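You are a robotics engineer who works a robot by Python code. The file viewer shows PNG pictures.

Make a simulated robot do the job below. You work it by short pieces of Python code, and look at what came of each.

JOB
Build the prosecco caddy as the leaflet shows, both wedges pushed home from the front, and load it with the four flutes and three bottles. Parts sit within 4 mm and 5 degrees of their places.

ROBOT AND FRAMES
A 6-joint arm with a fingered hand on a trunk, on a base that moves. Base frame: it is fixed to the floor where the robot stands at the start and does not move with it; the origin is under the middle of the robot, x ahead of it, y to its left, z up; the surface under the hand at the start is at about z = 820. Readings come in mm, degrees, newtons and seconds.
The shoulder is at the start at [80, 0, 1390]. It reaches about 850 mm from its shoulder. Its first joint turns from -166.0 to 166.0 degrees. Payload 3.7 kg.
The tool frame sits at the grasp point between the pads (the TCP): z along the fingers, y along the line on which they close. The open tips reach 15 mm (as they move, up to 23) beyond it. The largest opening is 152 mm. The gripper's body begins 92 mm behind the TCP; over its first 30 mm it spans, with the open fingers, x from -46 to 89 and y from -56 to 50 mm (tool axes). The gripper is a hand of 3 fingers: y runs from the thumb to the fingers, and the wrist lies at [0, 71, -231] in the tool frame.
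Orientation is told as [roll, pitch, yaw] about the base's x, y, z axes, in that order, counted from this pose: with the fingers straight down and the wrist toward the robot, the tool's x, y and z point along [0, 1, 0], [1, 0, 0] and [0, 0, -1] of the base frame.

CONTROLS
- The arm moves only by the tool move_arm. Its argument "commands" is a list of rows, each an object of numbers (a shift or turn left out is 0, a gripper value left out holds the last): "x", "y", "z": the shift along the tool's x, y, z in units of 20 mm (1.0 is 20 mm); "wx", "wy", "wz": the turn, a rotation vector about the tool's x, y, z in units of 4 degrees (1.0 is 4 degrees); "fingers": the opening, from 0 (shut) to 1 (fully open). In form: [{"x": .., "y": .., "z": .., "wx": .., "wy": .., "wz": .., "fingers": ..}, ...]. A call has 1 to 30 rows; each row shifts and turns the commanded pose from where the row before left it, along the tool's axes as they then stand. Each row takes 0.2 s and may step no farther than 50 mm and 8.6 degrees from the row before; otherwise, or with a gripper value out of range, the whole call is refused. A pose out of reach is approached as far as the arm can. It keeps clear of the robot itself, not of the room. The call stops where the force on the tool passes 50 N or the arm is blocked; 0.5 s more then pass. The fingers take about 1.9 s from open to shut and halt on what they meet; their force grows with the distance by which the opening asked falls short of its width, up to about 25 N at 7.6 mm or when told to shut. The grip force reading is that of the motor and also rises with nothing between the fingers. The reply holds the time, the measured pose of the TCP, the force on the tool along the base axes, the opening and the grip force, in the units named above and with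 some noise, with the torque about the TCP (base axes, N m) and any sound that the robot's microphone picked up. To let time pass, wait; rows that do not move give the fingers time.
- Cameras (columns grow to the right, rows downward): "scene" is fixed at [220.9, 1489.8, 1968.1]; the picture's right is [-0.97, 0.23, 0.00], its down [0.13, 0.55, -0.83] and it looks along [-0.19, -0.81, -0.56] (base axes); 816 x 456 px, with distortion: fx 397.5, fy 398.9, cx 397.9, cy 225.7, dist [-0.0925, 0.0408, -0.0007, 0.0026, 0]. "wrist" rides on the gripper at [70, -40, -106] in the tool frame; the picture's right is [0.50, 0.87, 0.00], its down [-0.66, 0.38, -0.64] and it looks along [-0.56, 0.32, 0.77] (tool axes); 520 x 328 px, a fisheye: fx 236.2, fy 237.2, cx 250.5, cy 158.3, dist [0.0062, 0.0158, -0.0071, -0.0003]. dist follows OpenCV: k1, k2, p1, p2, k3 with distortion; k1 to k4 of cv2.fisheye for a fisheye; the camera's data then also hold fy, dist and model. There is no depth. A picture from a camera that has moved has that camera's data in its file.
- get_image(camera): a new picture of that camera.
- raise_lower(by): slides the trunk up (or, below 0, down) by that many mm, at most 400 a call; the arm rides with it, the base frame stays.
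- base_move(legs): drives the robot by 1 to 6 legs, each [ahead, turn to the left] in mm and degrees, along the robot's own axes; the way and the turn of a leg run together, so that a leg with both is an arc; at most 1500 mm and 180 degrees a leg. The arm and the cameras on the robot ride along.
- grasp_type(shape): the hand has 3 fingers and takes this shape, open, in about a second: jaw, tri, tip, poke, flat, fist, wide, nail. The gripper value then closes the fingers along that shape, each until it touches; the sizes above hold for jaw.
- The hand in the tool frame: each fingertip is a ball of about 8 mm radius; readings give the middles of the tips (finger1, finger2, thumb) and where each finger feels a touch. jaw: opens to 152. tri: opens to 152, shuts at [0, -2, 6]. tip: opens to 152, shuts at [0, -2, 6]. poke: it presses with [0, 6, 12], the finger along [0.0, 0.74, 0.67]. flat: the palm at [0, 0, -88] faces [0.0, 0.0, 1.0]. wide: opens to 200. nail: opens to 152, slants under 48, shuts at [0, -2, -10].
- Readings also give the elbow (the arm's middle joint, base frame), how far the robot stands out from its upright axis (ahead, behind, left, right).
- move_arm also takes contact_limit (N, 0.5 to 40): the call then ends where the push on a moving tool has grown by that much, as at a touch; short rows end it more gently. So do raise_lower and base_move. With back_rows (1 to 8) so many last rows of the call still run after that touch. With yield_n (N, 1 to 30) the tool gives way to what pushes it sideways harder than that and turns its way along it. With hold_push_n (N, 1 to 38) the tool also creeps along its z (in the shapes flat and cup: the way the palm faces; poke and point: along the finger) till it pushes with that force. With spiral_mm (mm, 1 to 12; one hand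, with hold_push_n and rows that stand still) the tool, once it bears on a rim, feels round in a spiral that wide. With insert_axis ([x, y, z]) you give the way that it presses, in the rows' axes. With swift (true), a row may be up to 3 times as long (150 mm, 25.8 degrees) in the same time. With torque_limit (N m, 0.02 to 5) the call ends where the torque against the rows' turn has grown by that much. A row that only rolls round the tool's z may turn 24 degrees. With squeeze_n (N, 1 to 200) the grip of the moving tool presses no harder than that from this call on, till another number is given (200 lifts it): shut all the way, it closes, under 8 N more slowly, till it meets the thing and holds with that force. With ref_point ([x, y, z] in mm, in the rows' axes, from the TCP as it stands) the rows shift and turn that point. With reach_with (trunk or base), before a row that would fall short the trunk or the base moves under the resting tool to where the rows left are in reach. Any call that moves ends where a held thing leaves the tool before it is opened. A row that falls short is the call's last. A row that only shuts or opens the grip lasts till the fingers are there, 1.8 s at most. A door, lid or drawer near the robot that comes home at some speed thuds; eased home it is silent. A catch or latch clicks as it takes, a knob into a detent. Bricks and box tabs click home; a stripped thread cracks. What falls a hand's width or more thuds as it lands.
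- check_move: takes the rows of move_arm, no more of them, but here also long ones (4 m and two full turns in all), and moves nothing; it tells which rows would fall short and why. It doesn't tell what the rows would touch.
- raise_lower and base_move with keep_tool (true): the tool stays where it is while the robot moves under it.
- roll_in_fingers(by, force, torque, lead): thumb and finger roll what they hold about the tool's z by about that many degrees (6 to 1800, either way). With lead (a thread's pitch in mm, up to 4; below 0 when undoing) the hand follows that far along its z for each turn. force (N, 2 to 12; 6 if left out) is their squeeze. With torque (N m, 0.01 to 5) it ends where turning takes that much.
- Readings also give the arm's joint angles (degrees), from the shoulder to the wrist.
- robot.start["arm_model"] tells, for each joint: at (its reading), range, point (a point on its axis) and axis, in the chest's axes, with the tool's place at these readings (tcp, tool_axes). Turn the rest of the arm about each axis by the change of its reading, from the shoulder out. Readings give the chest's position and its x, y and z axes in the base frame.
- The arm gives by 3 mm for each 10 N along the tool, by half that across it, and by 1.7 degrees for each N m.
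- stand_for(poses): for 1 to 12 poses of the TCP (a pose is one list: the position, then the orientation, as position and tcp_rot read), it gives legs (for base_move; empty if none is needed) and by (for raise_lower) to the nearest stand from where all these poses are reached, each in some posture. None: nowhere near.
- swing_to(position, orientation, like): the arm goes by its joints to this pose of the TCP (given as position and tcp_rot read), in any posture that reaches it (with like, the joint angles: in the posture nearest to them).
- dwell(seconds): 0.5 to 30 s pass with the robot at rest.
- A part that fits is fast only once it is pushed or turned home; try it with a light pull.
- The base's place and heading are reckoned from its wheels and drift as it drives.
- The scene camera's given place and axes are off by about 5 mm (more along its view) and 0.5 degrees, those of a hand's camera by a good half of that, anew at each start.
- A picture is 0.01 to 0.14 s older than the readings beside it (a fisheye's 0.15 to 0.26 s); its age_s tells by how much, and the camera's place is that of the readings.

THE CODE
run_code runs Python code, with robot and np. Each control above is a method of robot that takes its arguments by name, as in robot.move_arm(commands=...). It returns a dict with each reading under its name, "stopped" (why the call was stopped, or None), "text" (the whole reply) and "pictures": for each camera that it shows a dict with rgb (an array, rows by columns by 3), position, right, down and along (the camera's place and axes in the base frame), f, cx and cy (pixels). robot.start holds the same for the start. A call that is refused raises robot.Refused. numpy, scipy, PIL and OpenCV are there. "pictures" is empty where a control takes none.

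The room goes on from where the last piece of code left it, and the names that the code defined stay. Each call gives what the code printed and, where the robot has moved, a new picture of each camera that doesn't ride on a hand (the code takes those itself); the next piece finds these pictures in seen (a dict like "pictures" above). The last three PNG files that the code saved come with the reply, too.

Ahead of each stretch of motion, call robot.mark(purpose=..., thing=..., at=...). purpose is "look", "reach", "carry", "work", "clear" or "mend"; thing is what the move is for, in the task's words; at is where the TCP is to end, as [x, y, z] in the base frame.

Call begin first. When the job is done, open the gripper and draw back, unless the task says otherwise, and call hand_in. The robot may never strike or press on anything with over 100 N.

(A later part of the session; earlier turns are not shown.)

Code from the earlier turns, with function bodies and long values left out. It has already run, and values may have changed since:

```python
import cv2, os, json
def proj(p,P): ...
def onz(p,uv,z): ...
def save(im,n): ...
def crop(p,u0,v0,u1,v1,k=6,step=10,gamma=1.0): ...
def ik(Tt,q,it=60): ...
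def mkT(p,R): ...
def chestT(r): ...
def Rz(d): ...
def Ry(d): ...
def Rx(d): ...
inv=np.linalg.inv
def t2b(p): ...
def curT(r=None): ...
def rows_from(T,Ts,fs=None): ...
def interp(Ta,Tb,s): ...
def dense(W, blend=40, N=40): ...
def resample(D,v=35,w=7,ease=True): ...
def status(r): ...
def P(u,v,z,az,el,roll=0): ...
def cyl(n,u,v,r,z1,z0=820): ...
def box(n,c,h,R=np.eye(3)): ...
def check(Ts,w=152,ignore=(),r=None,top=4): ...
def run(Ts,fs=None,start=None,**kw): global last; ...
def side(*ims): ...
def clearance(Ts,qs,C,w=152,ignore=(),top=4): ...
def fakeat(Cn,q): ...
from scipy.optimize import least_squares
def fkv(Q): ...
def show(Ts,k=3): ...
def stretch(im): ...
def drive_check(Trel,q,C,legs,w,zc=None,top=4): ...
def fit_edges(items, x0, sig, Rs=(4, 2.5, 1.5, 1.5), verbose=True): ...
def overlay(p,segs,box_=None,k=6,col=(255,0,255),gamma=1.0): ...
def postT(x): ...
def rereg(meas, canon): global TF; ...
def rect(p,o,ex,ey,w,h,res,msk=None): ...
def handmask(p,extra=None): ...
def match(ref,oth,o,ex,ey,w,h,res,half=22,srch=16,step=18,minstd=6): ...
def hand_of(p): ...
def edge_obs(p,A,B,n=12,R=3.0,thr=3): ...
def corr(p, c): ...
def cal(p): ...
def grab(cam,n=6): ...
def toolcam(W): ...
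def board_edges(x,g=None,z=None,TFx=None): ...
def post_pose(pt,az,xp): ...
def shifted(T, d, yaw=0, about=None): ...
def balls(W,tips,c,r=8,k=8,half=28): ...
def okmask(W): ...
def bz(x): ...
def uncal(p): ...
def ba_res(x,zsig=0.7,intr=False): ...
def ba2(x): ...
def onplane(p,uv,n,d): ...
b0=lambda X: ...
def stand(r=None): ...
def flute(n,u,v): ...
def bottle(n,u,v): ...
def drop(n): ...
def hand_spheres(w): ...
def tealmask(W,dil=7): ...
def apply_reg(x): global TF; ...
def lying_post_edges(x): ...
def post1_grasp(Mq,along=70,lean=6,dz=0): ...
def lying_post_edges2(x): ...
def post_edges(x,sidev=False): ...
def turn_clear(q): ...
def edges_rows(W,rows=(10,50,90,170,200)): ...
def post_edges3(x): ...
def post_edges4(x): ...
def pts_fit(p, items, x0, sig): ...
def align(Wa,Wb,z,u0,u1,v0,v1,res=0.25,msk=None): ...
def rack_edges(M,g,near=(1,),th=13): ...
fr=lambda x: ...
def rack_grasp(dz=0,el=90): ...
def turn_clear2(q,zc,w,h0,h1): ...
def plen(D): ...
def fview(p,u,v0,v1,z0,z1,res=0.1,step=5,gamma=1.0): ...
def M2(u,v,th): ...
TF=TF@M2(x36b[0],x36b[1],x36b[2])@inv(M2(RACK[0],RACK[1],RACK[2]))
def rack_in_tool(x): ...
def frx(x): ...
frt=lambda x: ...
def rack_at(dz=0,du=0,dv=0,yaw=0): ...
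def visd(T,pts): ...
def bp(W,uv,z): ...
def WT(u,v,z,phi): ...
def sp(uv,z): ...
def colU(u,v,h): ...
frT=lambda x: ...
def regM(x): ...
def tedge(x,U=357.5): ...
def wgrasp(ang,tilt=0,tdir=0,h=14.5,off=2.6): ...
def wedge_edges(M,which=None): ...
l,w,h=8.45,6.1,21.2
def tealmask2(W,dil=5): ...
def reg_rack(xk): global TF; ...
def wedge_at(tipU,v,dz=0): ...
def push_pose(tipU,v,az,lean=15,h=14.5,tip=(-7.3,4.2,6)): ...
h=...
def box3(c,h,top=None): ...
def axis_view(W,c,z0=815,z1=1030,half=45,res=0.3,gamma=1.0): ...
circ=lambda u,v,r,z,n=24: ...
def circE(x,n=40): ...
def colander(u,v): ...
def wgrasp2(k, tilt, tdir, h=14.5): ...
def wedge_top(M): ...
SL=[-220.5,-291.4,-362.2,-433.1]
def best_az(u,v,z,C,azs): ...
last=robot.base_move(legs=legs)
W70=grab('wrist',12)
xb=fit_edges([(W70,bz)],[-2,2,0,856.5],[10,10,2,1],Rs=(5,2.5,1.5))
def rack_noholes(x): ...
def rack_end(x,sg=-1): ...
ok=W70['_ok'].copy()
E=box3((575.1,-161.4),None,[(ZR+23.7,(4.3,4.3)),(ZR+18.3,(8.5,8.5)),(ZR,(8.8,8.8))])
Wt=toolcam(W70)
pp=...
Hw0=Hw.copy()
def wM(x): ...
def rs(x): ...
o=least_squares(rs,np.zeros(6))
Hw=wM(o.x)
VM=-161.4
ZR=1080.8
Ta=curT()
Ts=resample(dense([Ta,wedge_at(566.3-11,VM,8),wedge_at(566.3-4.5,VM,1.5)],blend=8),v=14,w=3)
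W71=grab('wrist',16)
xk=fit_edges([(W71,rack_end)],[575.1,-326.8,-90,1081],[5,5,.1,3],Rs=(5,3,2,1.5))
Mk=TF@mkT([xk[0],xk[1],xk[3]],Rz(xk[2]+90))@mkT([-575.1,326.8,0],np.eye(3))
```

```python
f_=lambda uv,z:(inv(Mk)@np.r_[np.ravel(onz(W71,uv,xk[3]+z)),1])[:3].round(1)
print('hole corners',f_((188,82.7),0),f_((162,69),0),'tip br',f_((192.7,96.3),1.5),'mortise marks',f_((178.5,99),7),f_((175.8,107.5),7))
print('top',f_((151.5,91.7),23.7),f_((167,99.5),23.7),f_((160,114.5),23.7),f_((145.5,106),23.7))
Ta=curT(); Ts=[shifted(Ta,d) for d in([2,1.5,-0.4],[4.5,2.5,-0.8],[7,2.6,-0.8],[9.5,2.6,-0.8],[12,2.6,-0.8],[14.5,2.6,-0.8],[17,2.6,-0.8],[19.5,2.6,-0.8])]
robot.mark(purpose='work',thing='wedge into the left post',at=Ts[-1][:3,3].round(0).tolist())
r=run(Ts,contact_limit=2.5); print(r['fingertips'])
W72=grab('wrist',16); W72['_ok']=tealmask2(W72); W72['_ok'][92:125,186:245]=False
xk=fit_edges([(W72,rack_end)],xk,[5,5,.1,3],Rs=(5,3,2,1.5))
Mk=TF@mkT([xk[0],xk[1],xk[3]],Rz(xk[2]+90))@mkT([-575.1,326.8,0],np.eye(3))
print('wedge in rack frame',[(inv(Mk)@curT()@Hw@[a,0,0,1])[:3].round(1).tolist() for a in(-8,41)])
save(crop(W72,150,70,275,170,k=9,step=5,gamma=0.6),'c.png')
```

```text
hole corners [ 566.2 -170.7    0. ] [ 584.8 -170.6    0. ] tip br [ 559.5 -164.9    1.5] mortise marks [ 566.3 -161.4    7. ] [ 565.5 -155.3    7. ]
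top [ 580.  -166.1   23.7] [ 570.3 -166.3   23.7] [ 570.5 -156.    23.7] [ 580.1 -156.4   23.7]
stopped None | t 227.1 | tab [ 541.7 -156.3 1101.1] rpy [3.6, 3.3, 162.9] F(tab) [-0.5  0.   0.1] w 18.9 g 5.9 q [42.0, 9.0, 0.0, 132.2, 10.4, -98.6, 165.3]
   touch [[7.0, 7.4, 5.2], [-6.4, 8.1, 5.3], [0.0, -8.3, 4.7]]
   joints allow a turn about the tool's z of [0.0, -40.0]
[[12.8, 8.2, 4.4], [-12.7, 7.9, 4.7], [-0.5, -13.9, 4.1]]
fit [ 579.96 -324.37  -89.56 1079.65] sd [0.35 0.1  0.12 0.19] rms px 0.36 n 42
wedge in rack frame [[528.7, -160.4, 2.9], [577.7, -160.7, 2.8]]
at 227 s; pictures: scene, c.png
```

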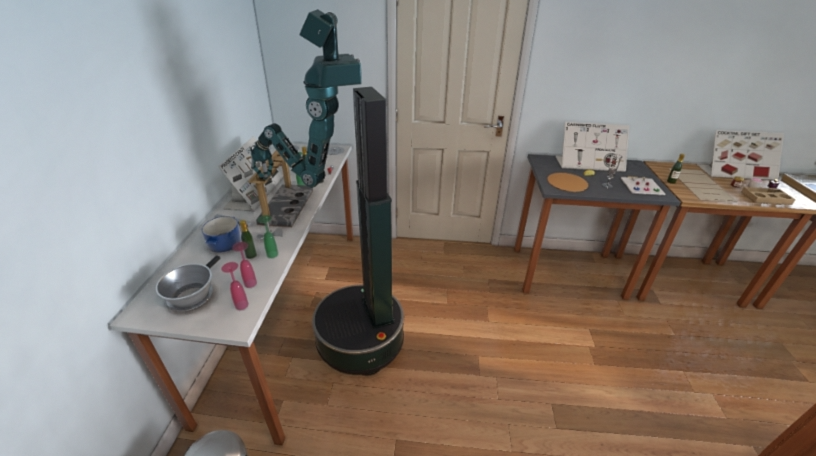

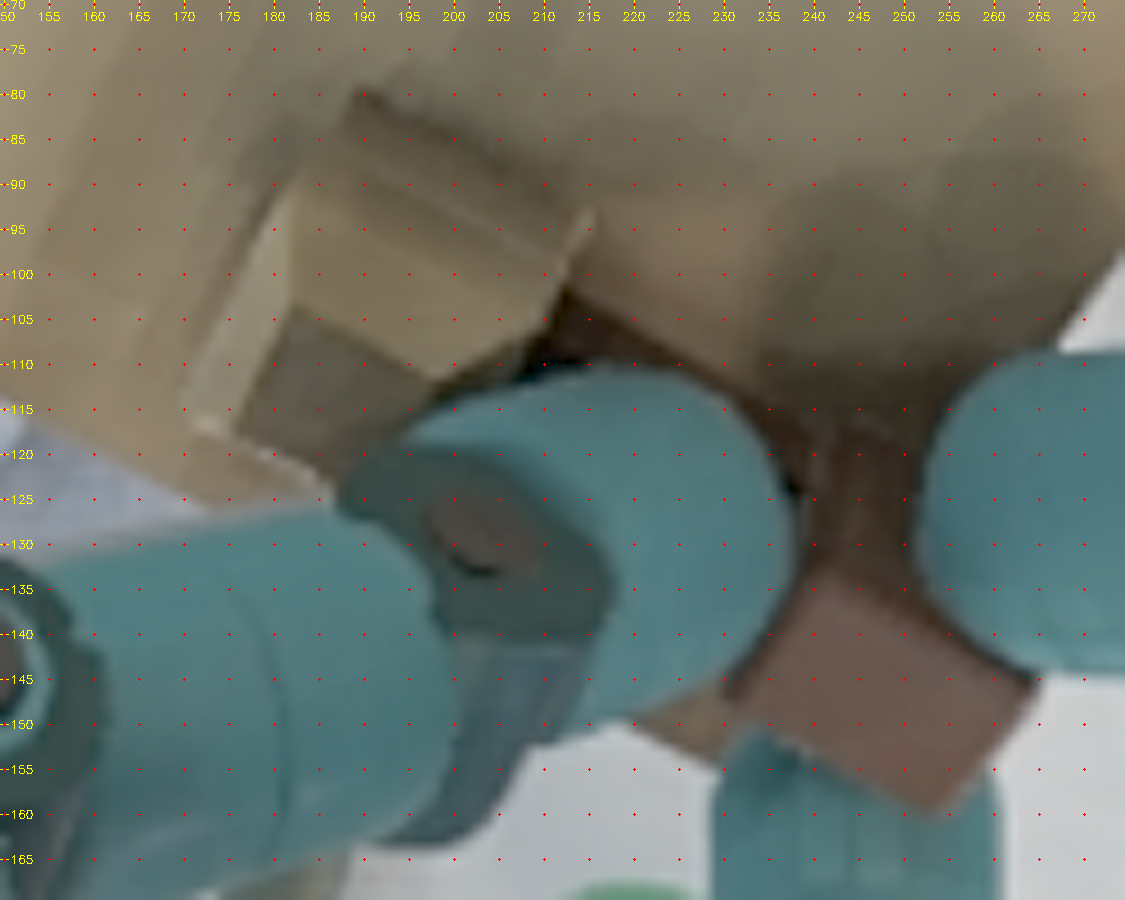

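```python
reg_rack(xk); ZR=1080.3; HELD=[]
Ta=curT(); Tt=inv(TF)@Ta; print(np.degrees(np.arctan2(Tt[1,0],Tt[0,0])), (Tt@Hw@[-8.45,0,0,1]).round(1))
VM=-161.2
pp_=lambda U_:push_pose(U_,VM,276,lean=17,h=13.5,tip=(0,-6.5,6.4))
Pb=pp_(528.3-21)
for U_ in(507,545):
    T=pp_(U_); q,e=ik(inv(chestT(last))@T,np.array(last['joint angles'])); print(q.round(0),clearance([T],[q],chestT(last),0))
T1a=shifted(Ta,[-1,0,-0.5]); T1=shifted(Ta,[-3,0,0]); T2=shifted(Ta,[-4,0,25]); T3=shifted(Pb,[-2,0,25])
Ts=resample(dense([T1,T2,T3,Pb],blend=8),v=13,w=4); qs=check(Ts,20,ignore=('rack',)); show(Ts,1)
Tall=[T1a,T1]+Ts; fs=[25/152,29/152,29/152,29/152,29/152,20/152,8/152]+[0]*(len(Ts)-5)
cm=robot.check_move(commands=rows_from(Ta,Tall+[pp_(530),pp_(548)]))['text']; print(cm); assert 'every row is in reach' in cm
robot.mark(purpose='work',thing='push the left wedge home',at=pp_(540)[:3,3].round(0).tolist())
r=run(Tall,fs,squeeze_n=200); print(r['fingertips'])
W73=grab('wrist',12)
save(crop(W73,130,50,300,190,k=6,step=10,gamma=0.6),'c.png')
```

```text
stand [ 113.4 -101.5   25.3 1475.9]
-87.7901550985101 [ 528.2 -160.4 1082.6    1. ]
[ 55.  -6.   0. 142.  28. -85. 155.] [('rack', (20, 'thumb', 0)), ('postLten', (41, 'thumbmid', 0)), ('postL', (50, 'thumb', 0)), ('column', (81, 'upper', 0))]
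[ 51.  -0.   0. 136.  25. -83. 158.] [('rack', (2, 'finger', 0)), ('postLten', (7, 'thumb', 0)), ('postL', (22, 'thumb', 0)), ('column', (82, 'upper', 0))]
rows 9 ikerr 0.0 margin 2.0 maxdq 5.0 qend [ 55.  -6.   0. 142.  28. -85. 155.] [('postLten', (1, 'thumb', 0)), ('postL', (25, 'thumb', 0)), ('column', (81, 'upper', 8)), ('paddleshaft', (180, 'finger', 8))]
[[535, -158, 1106], [535, -158, 1116], [530, -159, 1125], [520, -160, 1125], [510, -161, 1124], [500, -162, 1122], [498, -162, 1110], [499, -162, 1102], [499, -162, 1098]]
every row is in reach
fingertips at the last pose, as now bent (base frame): [[441.0, -338.0, 1091.0], [447.0, -313.0, 1090.0], [464.0, -330.0, 1098.0]]
stopped None | t 229.7 | tab [ 498.5 -162.9 1098.3] rpy [1.9, 16.7, 166.8] F(tab) [-0.  -0.8  0.5] w 0.0 g 24.4 q [55.0, -6.0, 0.0, 142.3, 28.2, -85.4, 154.9]
   joints allow a turn about the tool's z of [10.0, -50.0]
[[7.2, 3.9, 6.2], [-6.7, 3.7, 7.7], [0.0, -7.3, 6.9]]
at 230 s; pictures: scene, c.png
```

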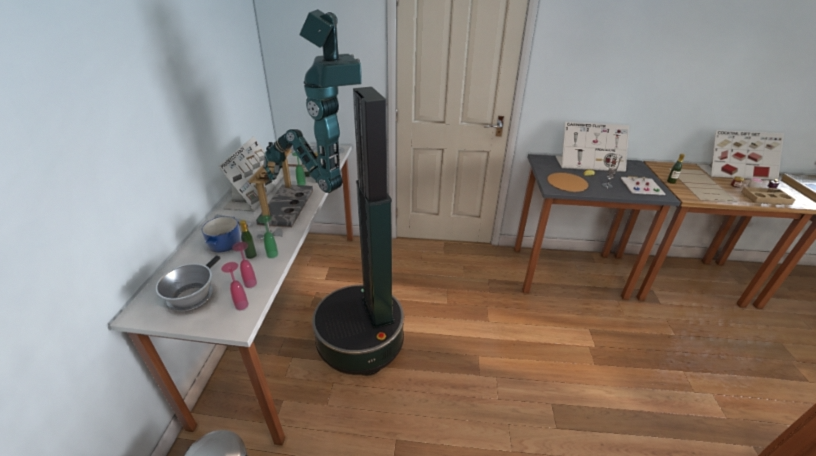

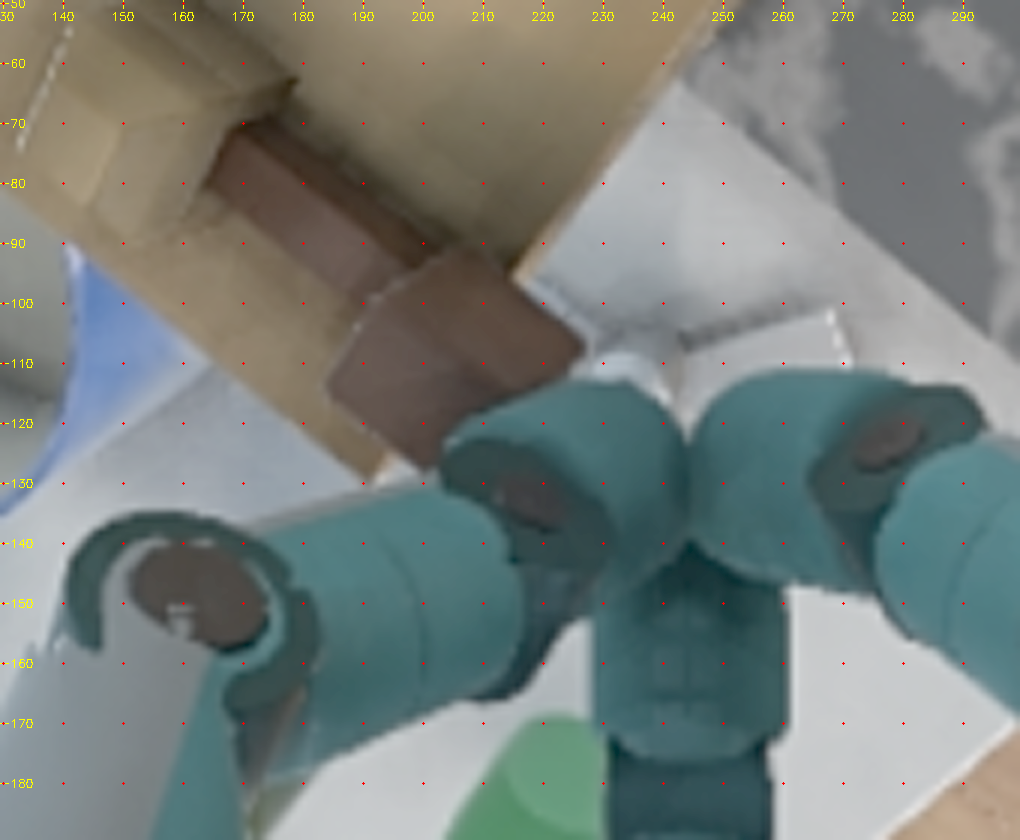

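```python
Ta=curT(); Ts=[shifted(Ta,[d,0.8,min(1.5,d/10)]) for d in(4,9,14,19,24,28,32,35,38,41,43.5,46,48)]
r=run(Ts,contact_limit=11); print(r['text'][-300:])
W74=grab('wrist',16); W74['_ok']=tealmask2(W74)
xk=fit_edges([(W74,rack_end)],[580,-326.8,-90,1080.5],[5,5,.3,3],Rs=(6,3,2,1.5))
xb=fit_edges([(W74,bz)],[0,0,0,856.5],[10,10,2,1],Rs=(5,2.5,1.5))
save(crop(W74,140,50,280,170,k=8,step=5,gamma=0.6),'c.png')
```

```text
stopped stopped in row 13: the force on the tool changed by as much as was asked; the commanded pose now lies on the row's line, as far along as the tool got | t 232.9 | tab [ 539.  -161.5 1099.2] rpy [1.8, 16.5, 166.8] F(tab) [-5.3 -1.   0.1] w 0.0 g 24.7 q [49.8, 0.3, 0.0, 136.1, 24.0, -84.0, 158.3]
   joints allow a turn about the tool's z of [10.0, -60.0]
   stopped in row 13 the force on the tool changed by as much as was asked; the commanded pose now lies on the row's line, as far along as the tool got
268.0, 304.0, 327.0]
chest position: [67.5, -127.9, 1476.3]
chest axes: [[0.9949, 0.1011, 0.0013], [-0.1011, 0.9949, -0.0006], [-0.0013, 0.0004, 1.0]]
stopped in row 13: the force on the tool changed by as much as was asked; the commanded pose now lies on the row's line, as far along as the tool got
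fit [ 579.15 -325.92  -90.9  1080.97] sd [0.41 0.1  0.15 0.19] rms px 0.33 n 40
fit [ -1.68   0.42  -0.38 857.94] sd [0.21 0.24 0.1  0.66] rms px 0.36 n 50
at 233 s; pictures: scene, c.png
```

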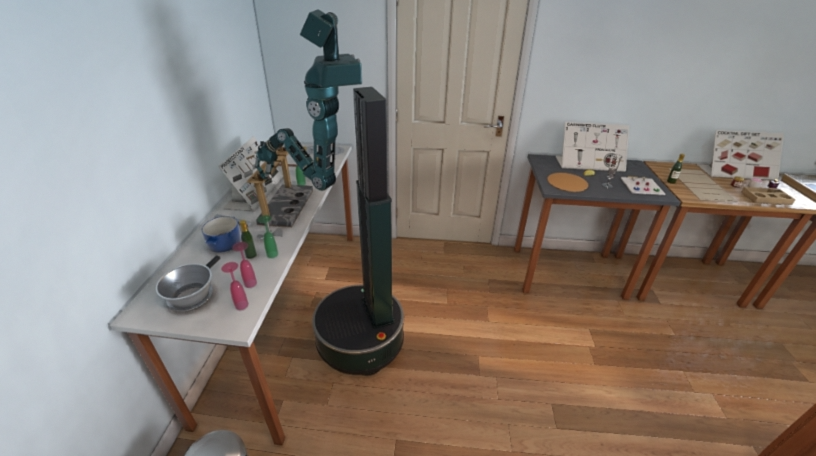

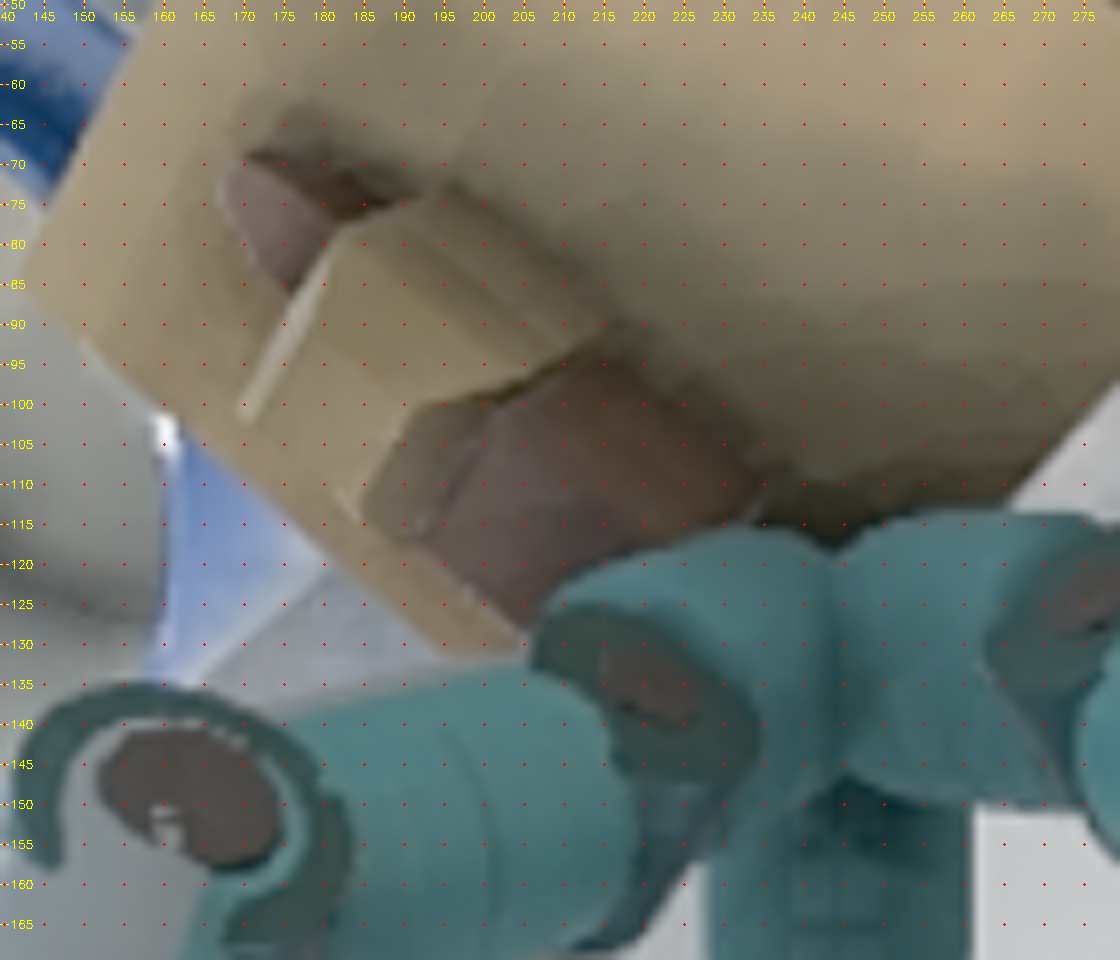

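```python
box('wedgeL',[558,-161.4,1091],[8.5,6,10.6])
save(side(crop(W70,160,145,235,250,k=8,step=5),crop(W71,150,150,240,275,k=7,step=5)),'c.png')
save(cv2.resize(W74['rgb'],None,fx=2,fy=2,interpolation=cv2.INTER_CUBIC),'w.png')
```

```text
at 233 s; pictures: c.png, w.png
```

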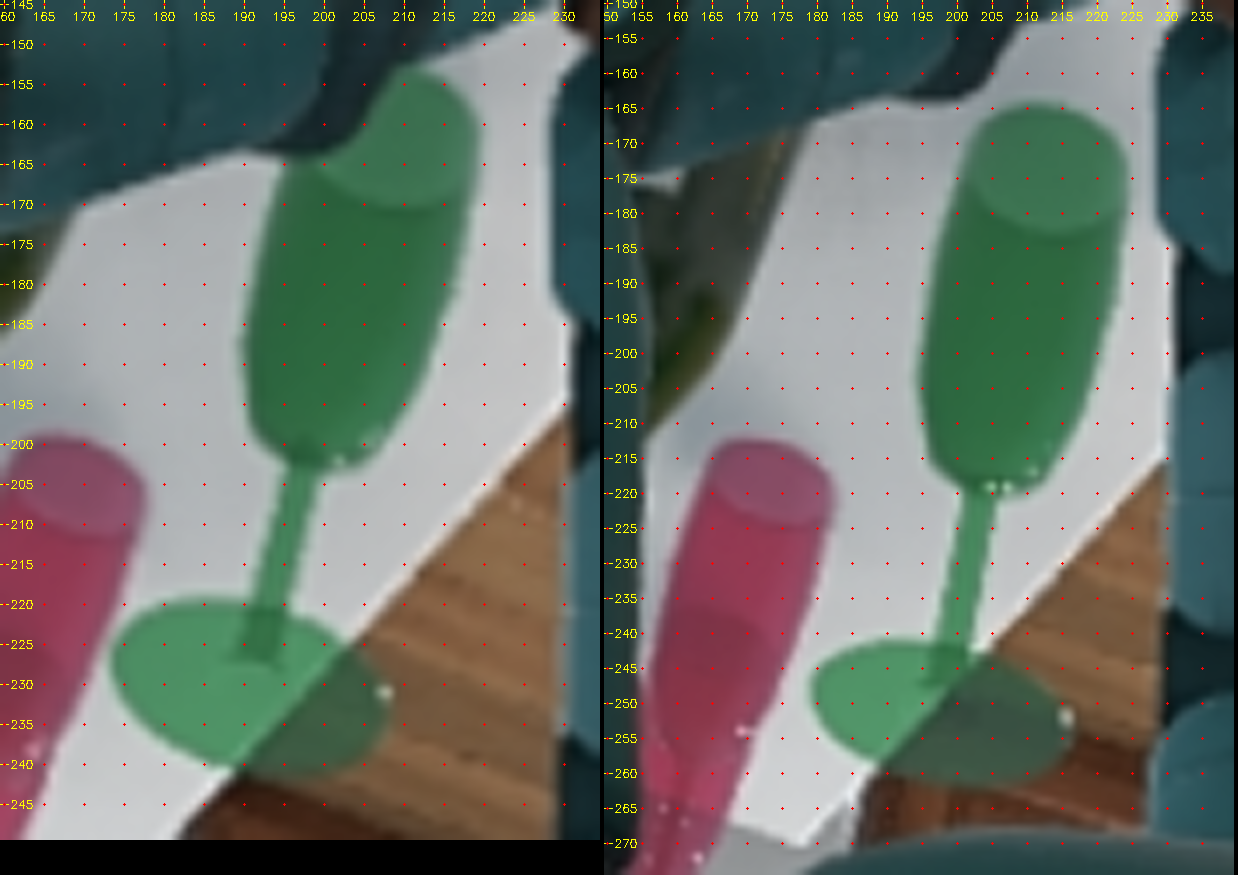

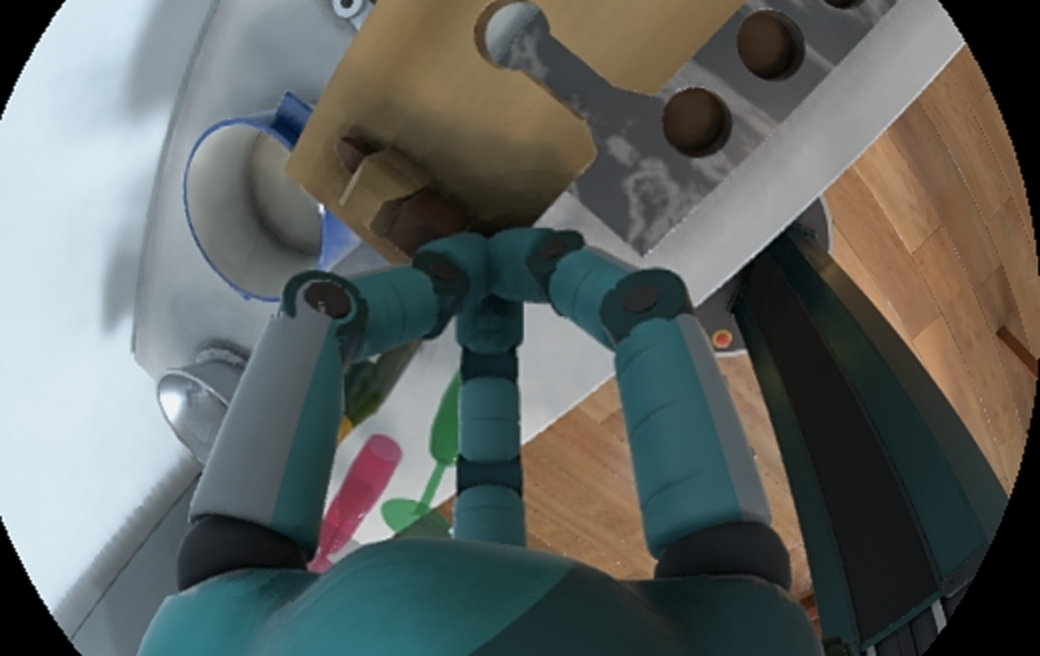

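```python
c=bp(W71,(212.8,173.5),821); print('rim',c,bp(W70,(209,161.5),821),'P1',bp(W71,(173.3,218.5),821))
for z in(1005,1010,1015,1020): print(z,bp(W71,(197.7,251.3),z),bp(W70,(190.8,230.2),z))
def flute(n,u,v): cyl(n,u,v,27,935); cyl(n+'foot',u,v,32,1016,1008); cyl(n+'stem',u,v,5,1010)
for n in('fluteP1','fluteP2','fluteGL','fluteGR'): drop(n)
GL=c[:2].copy(); flute('fluteGL',*GL); flute('fluteP1',475,297); flute('fluteP2',458,424); flute('fluteGR',531,-592.5)
C=chestT(last); qa=np.array(last['joint angles'])
for az in(320,330,340):
    print(az,[ik(inv(C)@P(GL[0],GL[1],z,az,90),[0,0,0,130,20,-95,150])[0].round(0).tolist() for z in(1018,1060,1100)])
```

```text
rim [455.1  94.  821. ] [452.4  92.2 821. ] P1 [476.9 298.3 821. ]
1005 [ 447.2  115.2 1005. ] [ 447.9  109.5 1005. ]
1010 [ 449.7  107.2 1010. ] [ 449.8  102.7 1010. ]
1015 [ 452.2   99.2 1015. ] [ 451.7   95.8 1015. ]
1020 [ 454.7   91.1 1020. ] [ 453.5   89.  1020. ]
320 [[-0.0, -4.0, 0.0, 127.0, 15.0, -86.0, 160.0], [-0.0, 0.0, 0.0, 133.0, 15.0, -96.0, 163.0], [-0.0, 5.0, 0.0, 138.0, 16.0, -106.0, 165.0]]
330 [[2.0, -3.0, 0.0, 126.0, 23.0, -89.0, 150.0], [2.0, 1.0, 0.0, 132.0, 23.0, -99.0, 154.0], [2.0, 6.0, 0.0, 137.0, 24.0, -108.0, 158.0]]
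340 [[4.0, -2.0, 0.0, 125.0, 29.0, -94.0, 141.0], [4.0, 2.0, 0.0, 131.0, 30.0, -102.0, 146.0], [4.0, 7.0, 0.0, 136.0, 31.0, -111.0, 151.0]]
at 233 s; pictures: none, as the robot has not moved
```

```python
Ta=curT(); Tp=P(454,93,1062,330,90)
robot.mark(purpose='reach',thing='left green flute',at=t2b([454,93,1018]).round(0).tolist())
T1=shifted(Ta,[-34,4,10]); T2=interp(T1,Tp,0.62); T2[2,3]=1092; T2=shifted(T2,[8,0,0])
Ts=resample(dense([Ta,T1,T2,Tp],blend=[25,60]),v=34,w=7); 
fs=[np.interp(i,[1,7],[0,86]) for i in range(len(Ts))]
qs=check(Ts,fs); show(Ts,1)
cm=robot.check_move(commands=rows_from(Ta,Ts))['text']; assert 'every row is in reach' in cm, cm
r=run(Ts,[f/152 for f in fs])
W75=grab('wrist',12)
save(overlay(W75,circ(454,93,31.5,1017)+circ(454,93,24,821),box_=(0,0,520,328),k=2),'o.png')
```

```text
rows 11 ikerr 0.0 margin 2.0 maxdq 7.0 qend [  2.   1.   0. 133.  23. -99. 154.] [('wedgeL', (4, 'thumb', 0)), ('rack', (9, 'finger', 0)), ('postLten', (18, 'thumbmid', 0)), ('postL', (32, 'thumb', 0))]
[[526, -160, 1103], [506, -149, 1107], [499, -118, 1105], [494, -88, 1101], [490, -57, 1098], [485, -27, 1094], [478, 3, 1088], [471, 34, 1080], [462, 64, 1071], [457, 84, 1065], [454, 93, 1062]]
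stopped None | t 235.6 | tab [ 457.9   91.4 1061.8] rpy [0.6, 0.4, -139.5] F(tab) [0.3 1.  0.5] w 85.7 g 0.0 q [2.3, 1.0, 0.0, 133.1, 22.8, -99.1, 153.6]
   joints allow a turn about the tool's z of [20.0, -30.0]
at 236 s; pictures: scene, o.png
```

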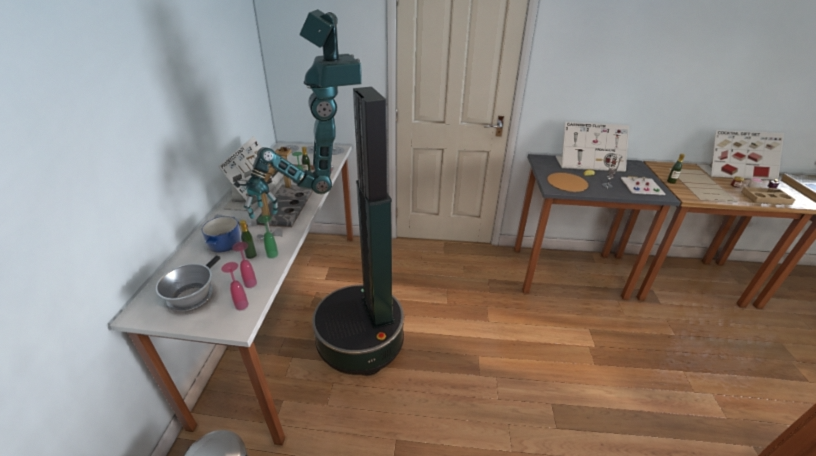

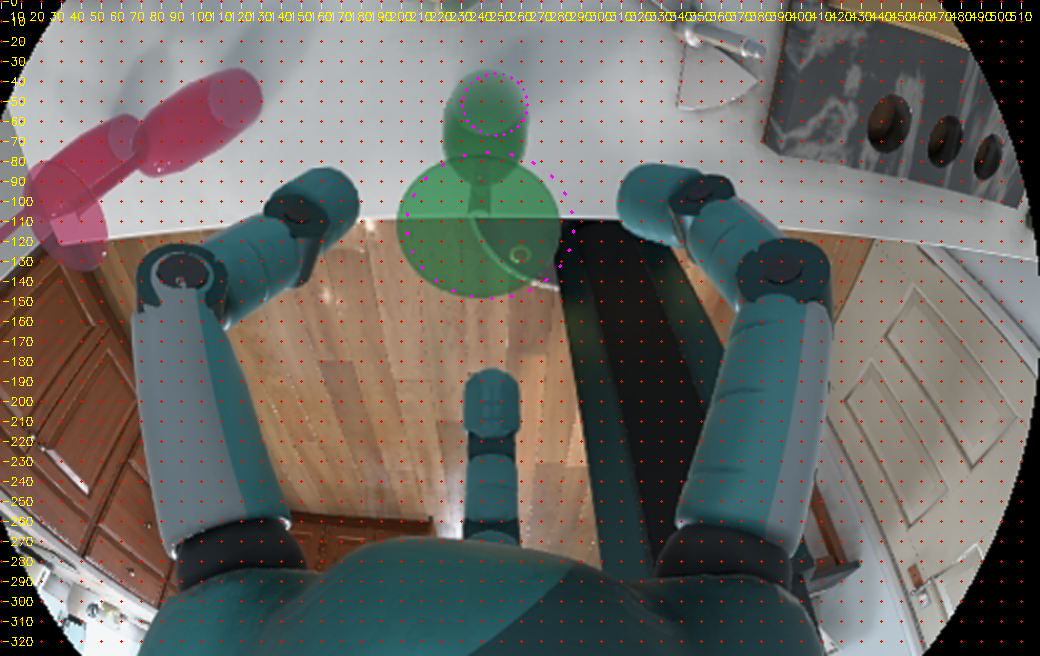

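```python
def circ2(u,v,r,z,n=48): return circE([u,v,r,z],n)
W75['_ok']=tealmask(W75,3)
for W in(W70,W71): W['_ok']=np.ones((328,520),bool); W['_ok'][:,:160]=False
xf=fit_edges([(W75,lambda x:circ2(*x)),(W70,lambda x:circ2(*x)),(W71,lambda x:circ2(*x))],[454,97,31,1015.5],[5,5,2,5],Rs=(4,2.5,1.5))
xf1=fit_edges([(W75,lambda x:circ2(*x))],xf,[5,5,2,5],Rs=(2.5,1.5))
xrim=fit_edges([(W75,lambda x:circ2(*x,821,24))],[454,96,24],[5,5,2],Rs=(3,2,1.5))
save(overlay(W75,circ2(*xf)+circ2(*xrim,821),box_=(185,25,295,160),k=8),'o.png')
```

```text
fit [ 453.39   97.18   31.04 1017.09] sd [0.12 0.08 0.06 0.18] rms px 0.55 n 136
fit [ 453.54   97.22   31.   1016.96] sd [2.24 0.23 0.8  4.  ] rms px 0.29 n 48
fit [455.1   99.    25.68] sd [0.19 0.26 0.15] rms px 0.19 n 19
at 236 s; pictures: o.png
```

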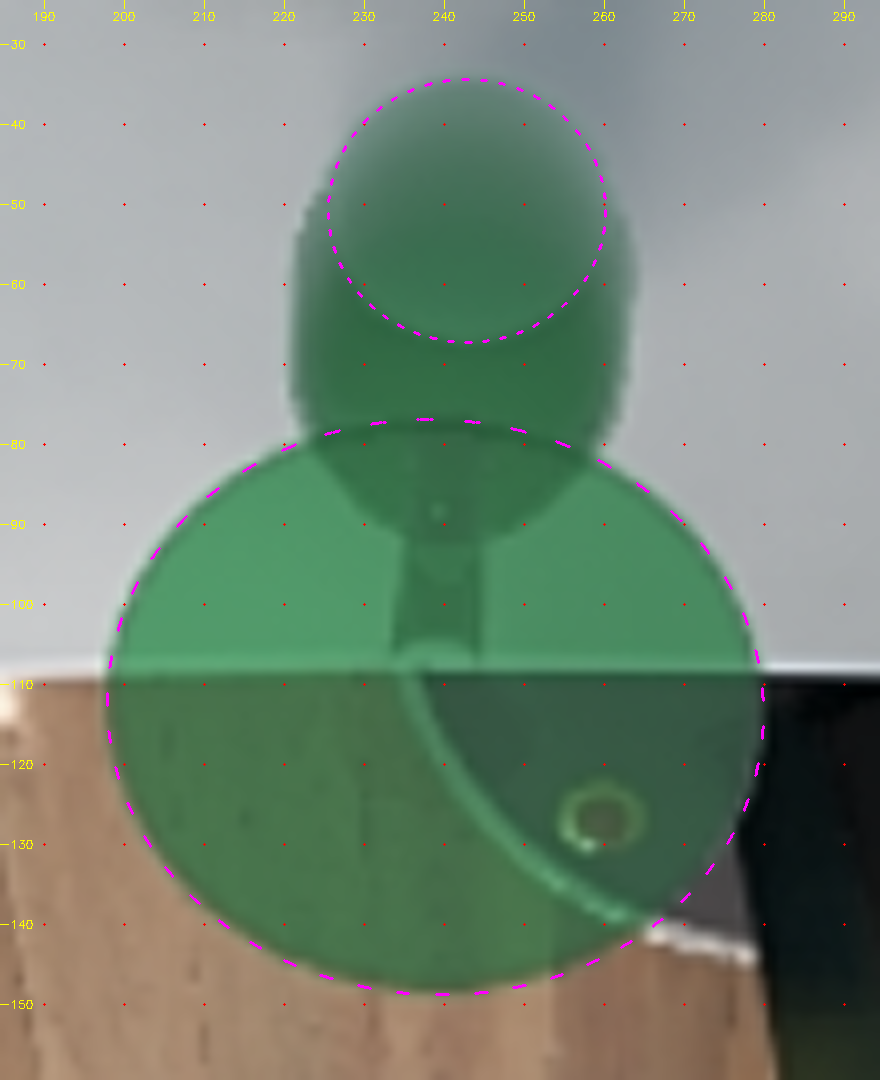

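```python
G=P(xf[0],xf[1],xf[3]+4.5,330,90); Ta=curT()
Ts=[interp(Ta,shifted(G,[0,0,10]),0.3),interp(Ta,shifted(G,[0,0,10]),0.75),shifted(G,[0,0,9]),shifted(G,[0,0,2.5]),G]
r=run(Ts,[84/152,82/152,80/152,78/152,78/152]); print(r['fingertips'])
def foot_tool(W,x0=(0,0,4.5,0,0),sig=(5,5,5,.5,.5),Rs=(6,3,1.5)):
    Wt=toolcam(W); Wt['_ok']=W['_ok']
    def f(x):
        M=mkT(x[:3],Rx(x[3])@Ry(x[4])); g=lambda t:(M@[31*np.cos(t),31*np.sin(t),0,1])[:3]
        return [(g(t-.02),g(t+.02),1) for t in np.linspace(0,2*np.pi,72,endpoint=False)]
    x=fit_edges([(Wt,f)],x0,sig,Rs=Rs); return x,Wt,f
def fingermask(W,w):
    m=np.zeros((328,520),np.uint8); p=toolcam(W)
    for c,r_,n in hand_spheres(w):
        if 'finger' in n or 'thumb' in n:
            uv=proj(p,np.array(c)[None]).ravel(); d=np.linalg.norm(np.array(c)-p['position']); cv2.circle(m,(int(uv[0]),int(uv[1])),int(236*r_/d+3),1,-1)
    m[268:]=1; return m==0
W76=grab('wrist',10); W76['_ok']=fingermask(W76,78)
xt,Wt,f=foot_tool(W76)
save(overlay(Wt,f(xt),box_=(150,60,340,230),k=5),'o.png')
```

```text
stopped None | t 236.9 | tab [ 452.3   98.  1021.1] rpy [-0.2, -0.5, -139.5] F(tab) [-0.4  0.5  0. ] w 77.8 g 0.1 q [0.9, -2.6, 0.0, 127.0, 22.0, -90.4, 151.5]
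   joints allow a turn about the tool's z of [20.0, -50.0]
[[41.0, 23.5, 5.9], [-40.9, 24.3, 7.7], [0.2, -47.2, 5.6]]
fit [0.77 1.41 6.19 0.27 0.18] sd [0.12 0.08 0.21 0.24 0.24] rms px 0.19 n 72
at 237 s; pictures: scene, o.png
```

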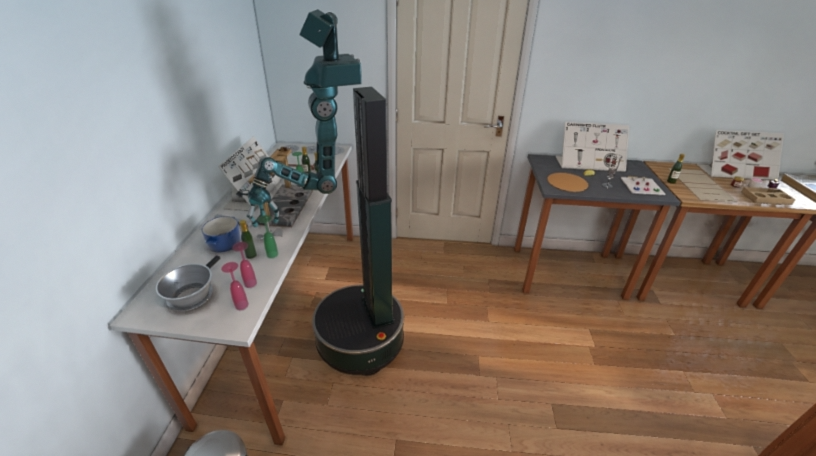

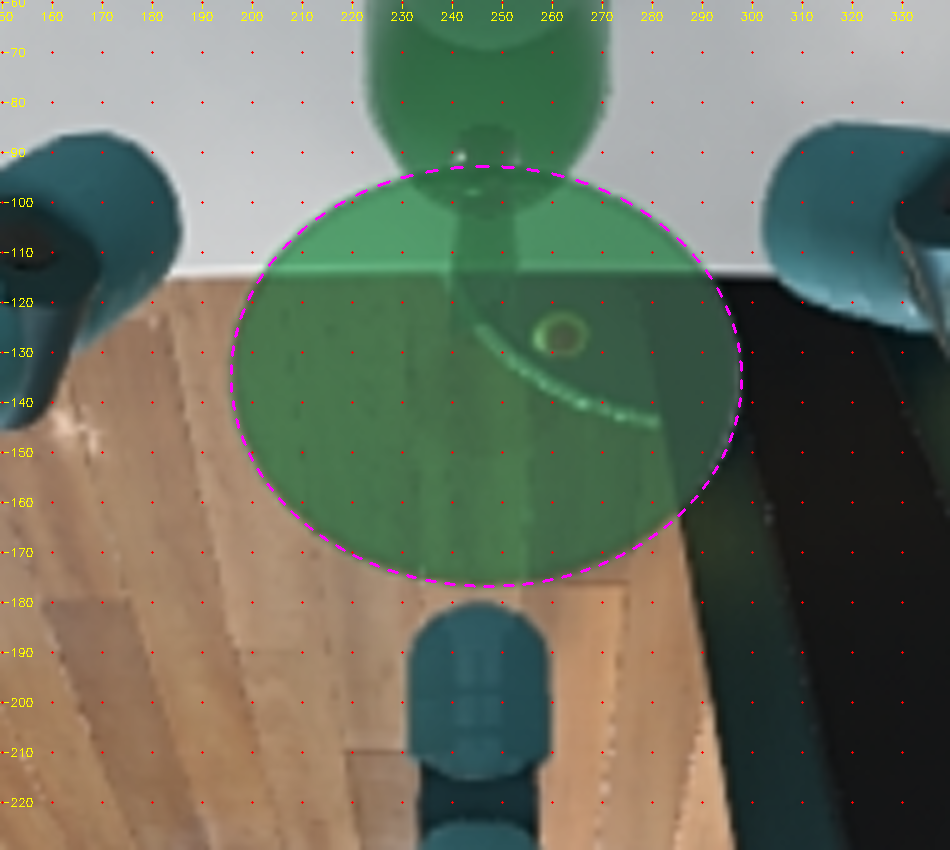

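```python
Ta=curT(); G=Ta@mkT([xt[0],xt[1],xt[2]-4.0],np.eye(3))
rows=rows_from(Ta,[G],[72/152])+[{'fingers':52/152},{},{},{},{}]
last=robot.move_arm(commands=rows,squeeze_n=6); status(last); print(last['fingertips'])
W77=grab('wrist',10); W77['_ok']=fingermask(W77,60)
xt,Wt,f=foot_tool(W77,sig=(5,5,5,2,2))
save(overlay(Wt,f(xt),box_=(150,20,340,230),k=5),'o.png')
```

```text
stopped None | t 239.4 | tab [ 452.5   97.5 1017.7] rpy [-0.4, -0.3, -139.5] F(tab) [-0.2  0.3  0. ] w 46.0 g 0.4 q [1.1, -3.0, 0.0, 126.7, 22.1, -89.9, 151.1]
   mean force [0.07, 0.28, 0.07]
   touch [[30.3, 16.6, -7.1], [-28.6, 16.2, -6.5], None]
   joints allow a turn about the tool's z of [20.0, -50.0]
[[27.8, 15.8, 6.2], [-26.9, 15.3, 6.3], [0.1, -29.4, 5.6]]
fit [ -5.87   5.82  14.72   6.19 -33.07] sd [0.48 0.18 0.65 1.33 1.29] rms px 0.74 n 31
at 239 s; pictures: scene, o.png
```

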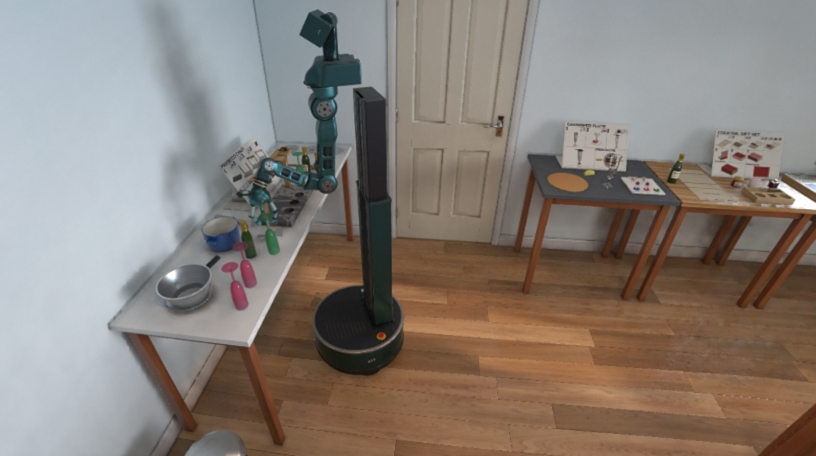

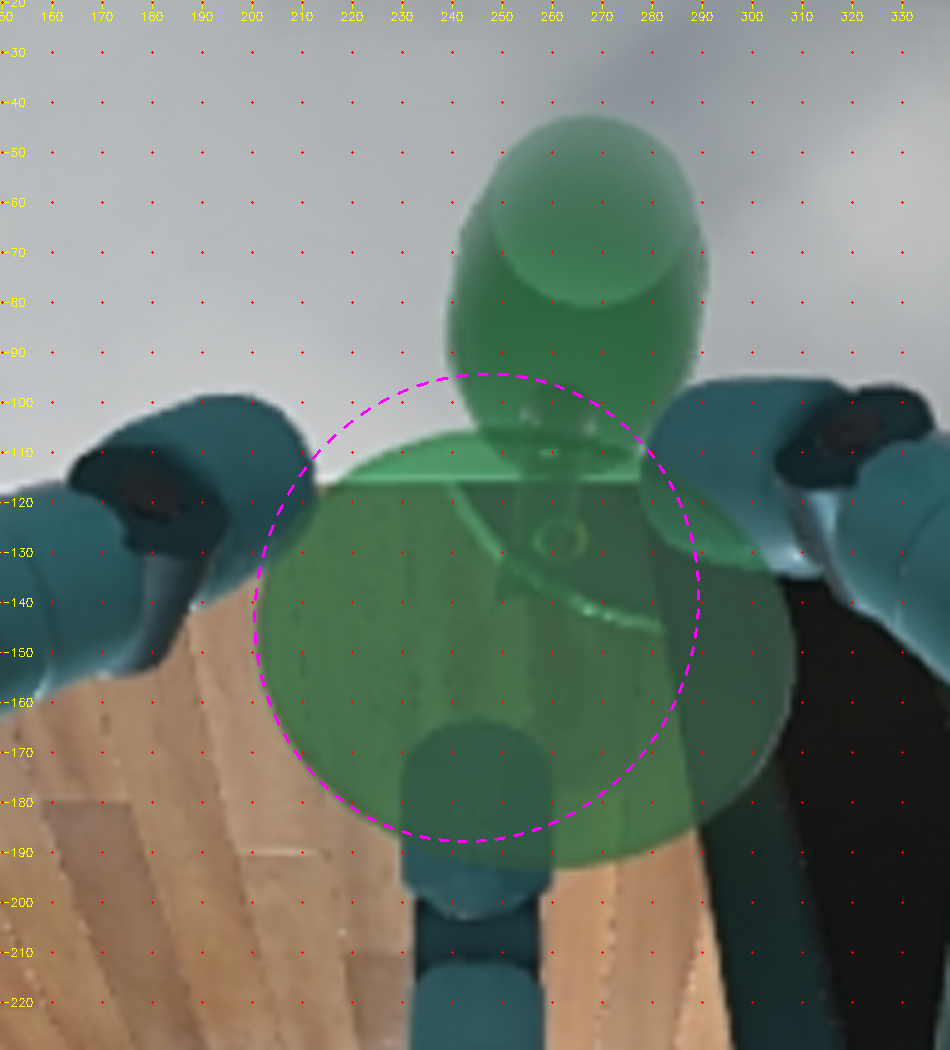

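```python
Wt=toolcam(W77)
fp=[(201,147),(206,130),(220,115),(240,106.5),(262,106),(278,111),(304,134),(308.5,150),(303,170),(288,185),(262,193.5),(240,191),(215,177),(204,161)]
rp=[(267,42.8),(256,46),(249,54),(247,62),(251,72),(258,78.5),(268,81),(279,77),(286,66),(286,56),(279,46.5)]
def fl_M(x): return mkT(x[:3],Rx(x[3])@Ry(x[4]))
def cres(Wt,M,pts,r_,dz):
    t=np.linspace(0,2*np.pi,721); m=proj(Wt,(M@np.c_[r_*np.cos(t),r_*np.sin(t),0*t+dz,0*t+1].T).T[:,:3]); c=m.mean(0); o=[]
    for a in pts:
        d=np.linalg.norm(m-a,axis=1); j=min(d.argmin(),719); tt=m[j+1]-m[j]; tt/=np.linalg.norm(tt); o.append((np.array(a)-m[j])@[-tt[1],tt[0]])
    return o
o=least_squares(lambda x:cres(Wt,fl_M(x),fp,31,0)+cres(Wt,fl_M(x),rp,25.4,195),[0,4,-4,-6,0]); print(o.x.round(2),o.fun.round(1))
Mf=inv(TF)@curT()@fl_M(o.x); t=np.linspace(0,2*np.pi,72)
print('foot',Mf[:3,3].round(1),'rim centre',(Mf@[0,0,195,1]).round(1),'lowest',min((Mf@[25.4*np.cos(a),25.4*np.sin(a),195,1])[2] for a in t).round(1))
Mt=fl_M(o.x)
for nm,d in(('f1',(0.866,.5)),('f2',(-.866,.5)),('th',(0,-1))):
    pts=np.array([(Mt@[31*np.cos(a),31*np.sin(a),0,1])[:3] for a in np.linspace(0,2*np.pi,720)]); j=(pts[:,:2]@d).argmax(); print(nm,round(pts[j,:2]@d,1),pts[j,2].round(1))
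S=grab('scene',10); save(side(crop(S,235,185,300,275,k=9,gamma=0.8),crop(W77,140,85,350,215,k=5)),'s.png')
r=robot.dwell(seconds=0.5) if False else None
```

```text
[ 1.01  6.26 -5.73 -5.74  1.55] [-0.   0.7  0.5 -0.3 -0.5 -0.2 -0.   0.2  0.7  0.4 -0.6 -0.5 -0.3  0.1 -0.3 -0.1  0.1 -0.3  0.3 -0.2 -0.5 -0.1  0.3 -0.3 -0.5]
foot [ 450.3   91.6 1023.5] rim centre [443.4  71.9 829.6   1. ] lowest 826.9
f1 34.9 -8.0
f2 33.2 -6.5
th 24.6 -2.6
at 239 s; pictures: s.png
```

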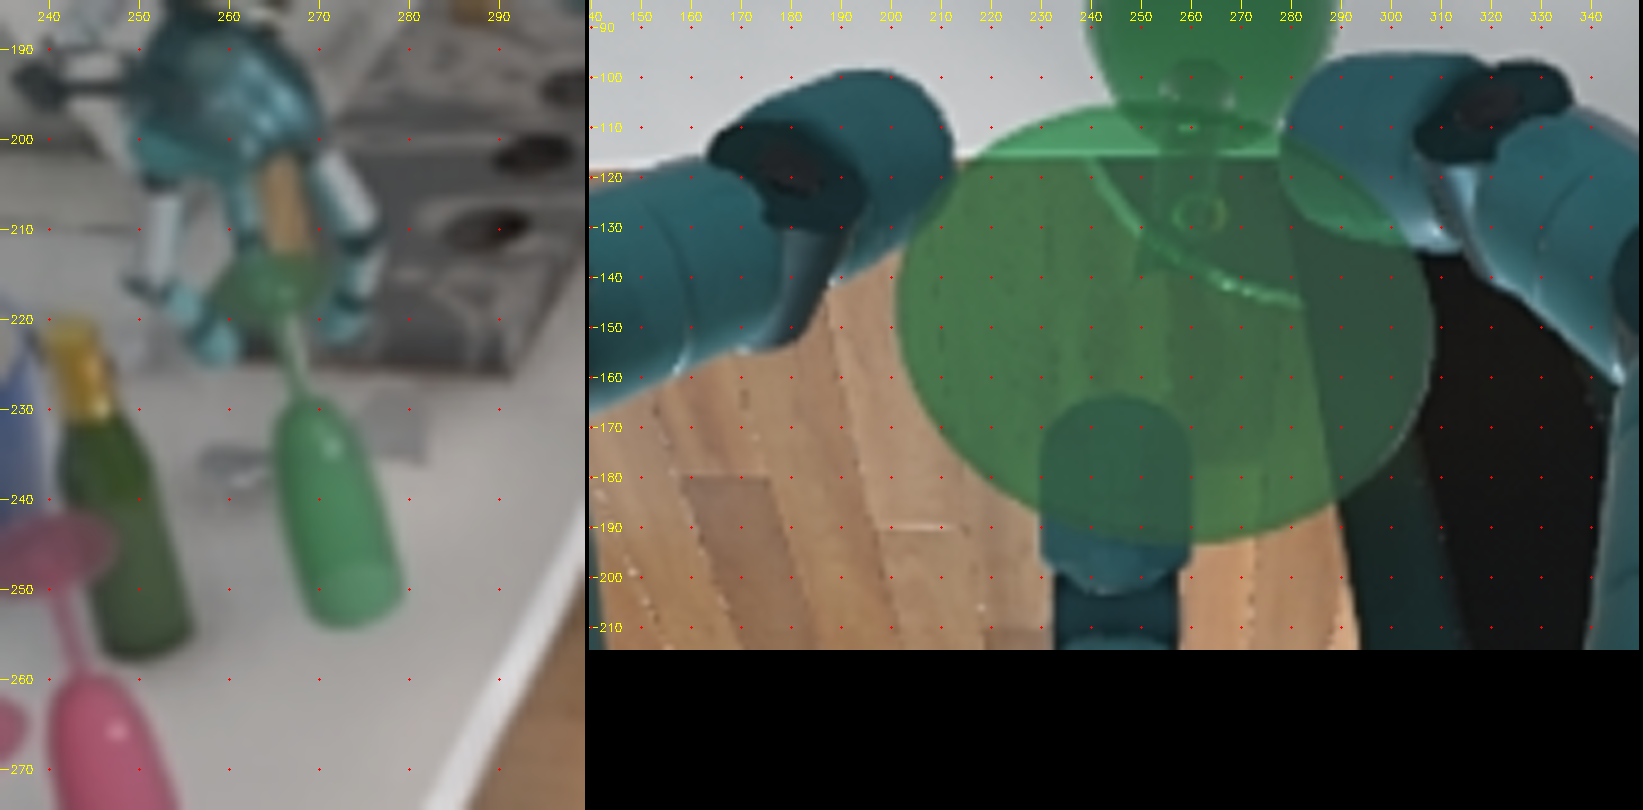

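```python
robot.mark(purpose='carry',thing='left green flute',at=t2b([575,SL[1],1097]).round(0).tolist())
Ta=curT()
r=run([shifted(Ta,[0,0,2]),shifted(Ta,[0,0,5]),shifted(Ta,[0,0,8]),shifted(Ta,[0,0,10]),shifted(Ta,[0,0,10]),shifted(Ta,[0,0,10])],[42/152,38/152,34/152,34/152,34/152,34/152],squeeze_n=6); print(r['fingertips'])
W78=grab('wrist',10)
save(crop(W78,140,25,350,235,k=5),'c.png')
```

```text
stopped None | t 241.1 | tab [ 453.6   98.  1029.1] rpy [-0.4, -0.3, -139.5] F(tab) [ 0.3 -0.1 -1.3] w 35.3 g 5.5 q [1.1, -2.0, 0.0, 128.2, 22.1, -92.1, 152.0]
   mean force [0.27, -0.01, -1.05]
   touch [[29.3, 16.8, -13.4], [-28.0, 16.7, -13.5], [0.6, -23.4, -7.5]]
   joints allow a turn about the tool's z of [20.0, -40.0]
[[20.2, 12.3, 4.5], [-18.8, 10.1, 3.4], [-0.3, -23.6, 5.0]]
at 241 s; pictures: scene, c.png
```

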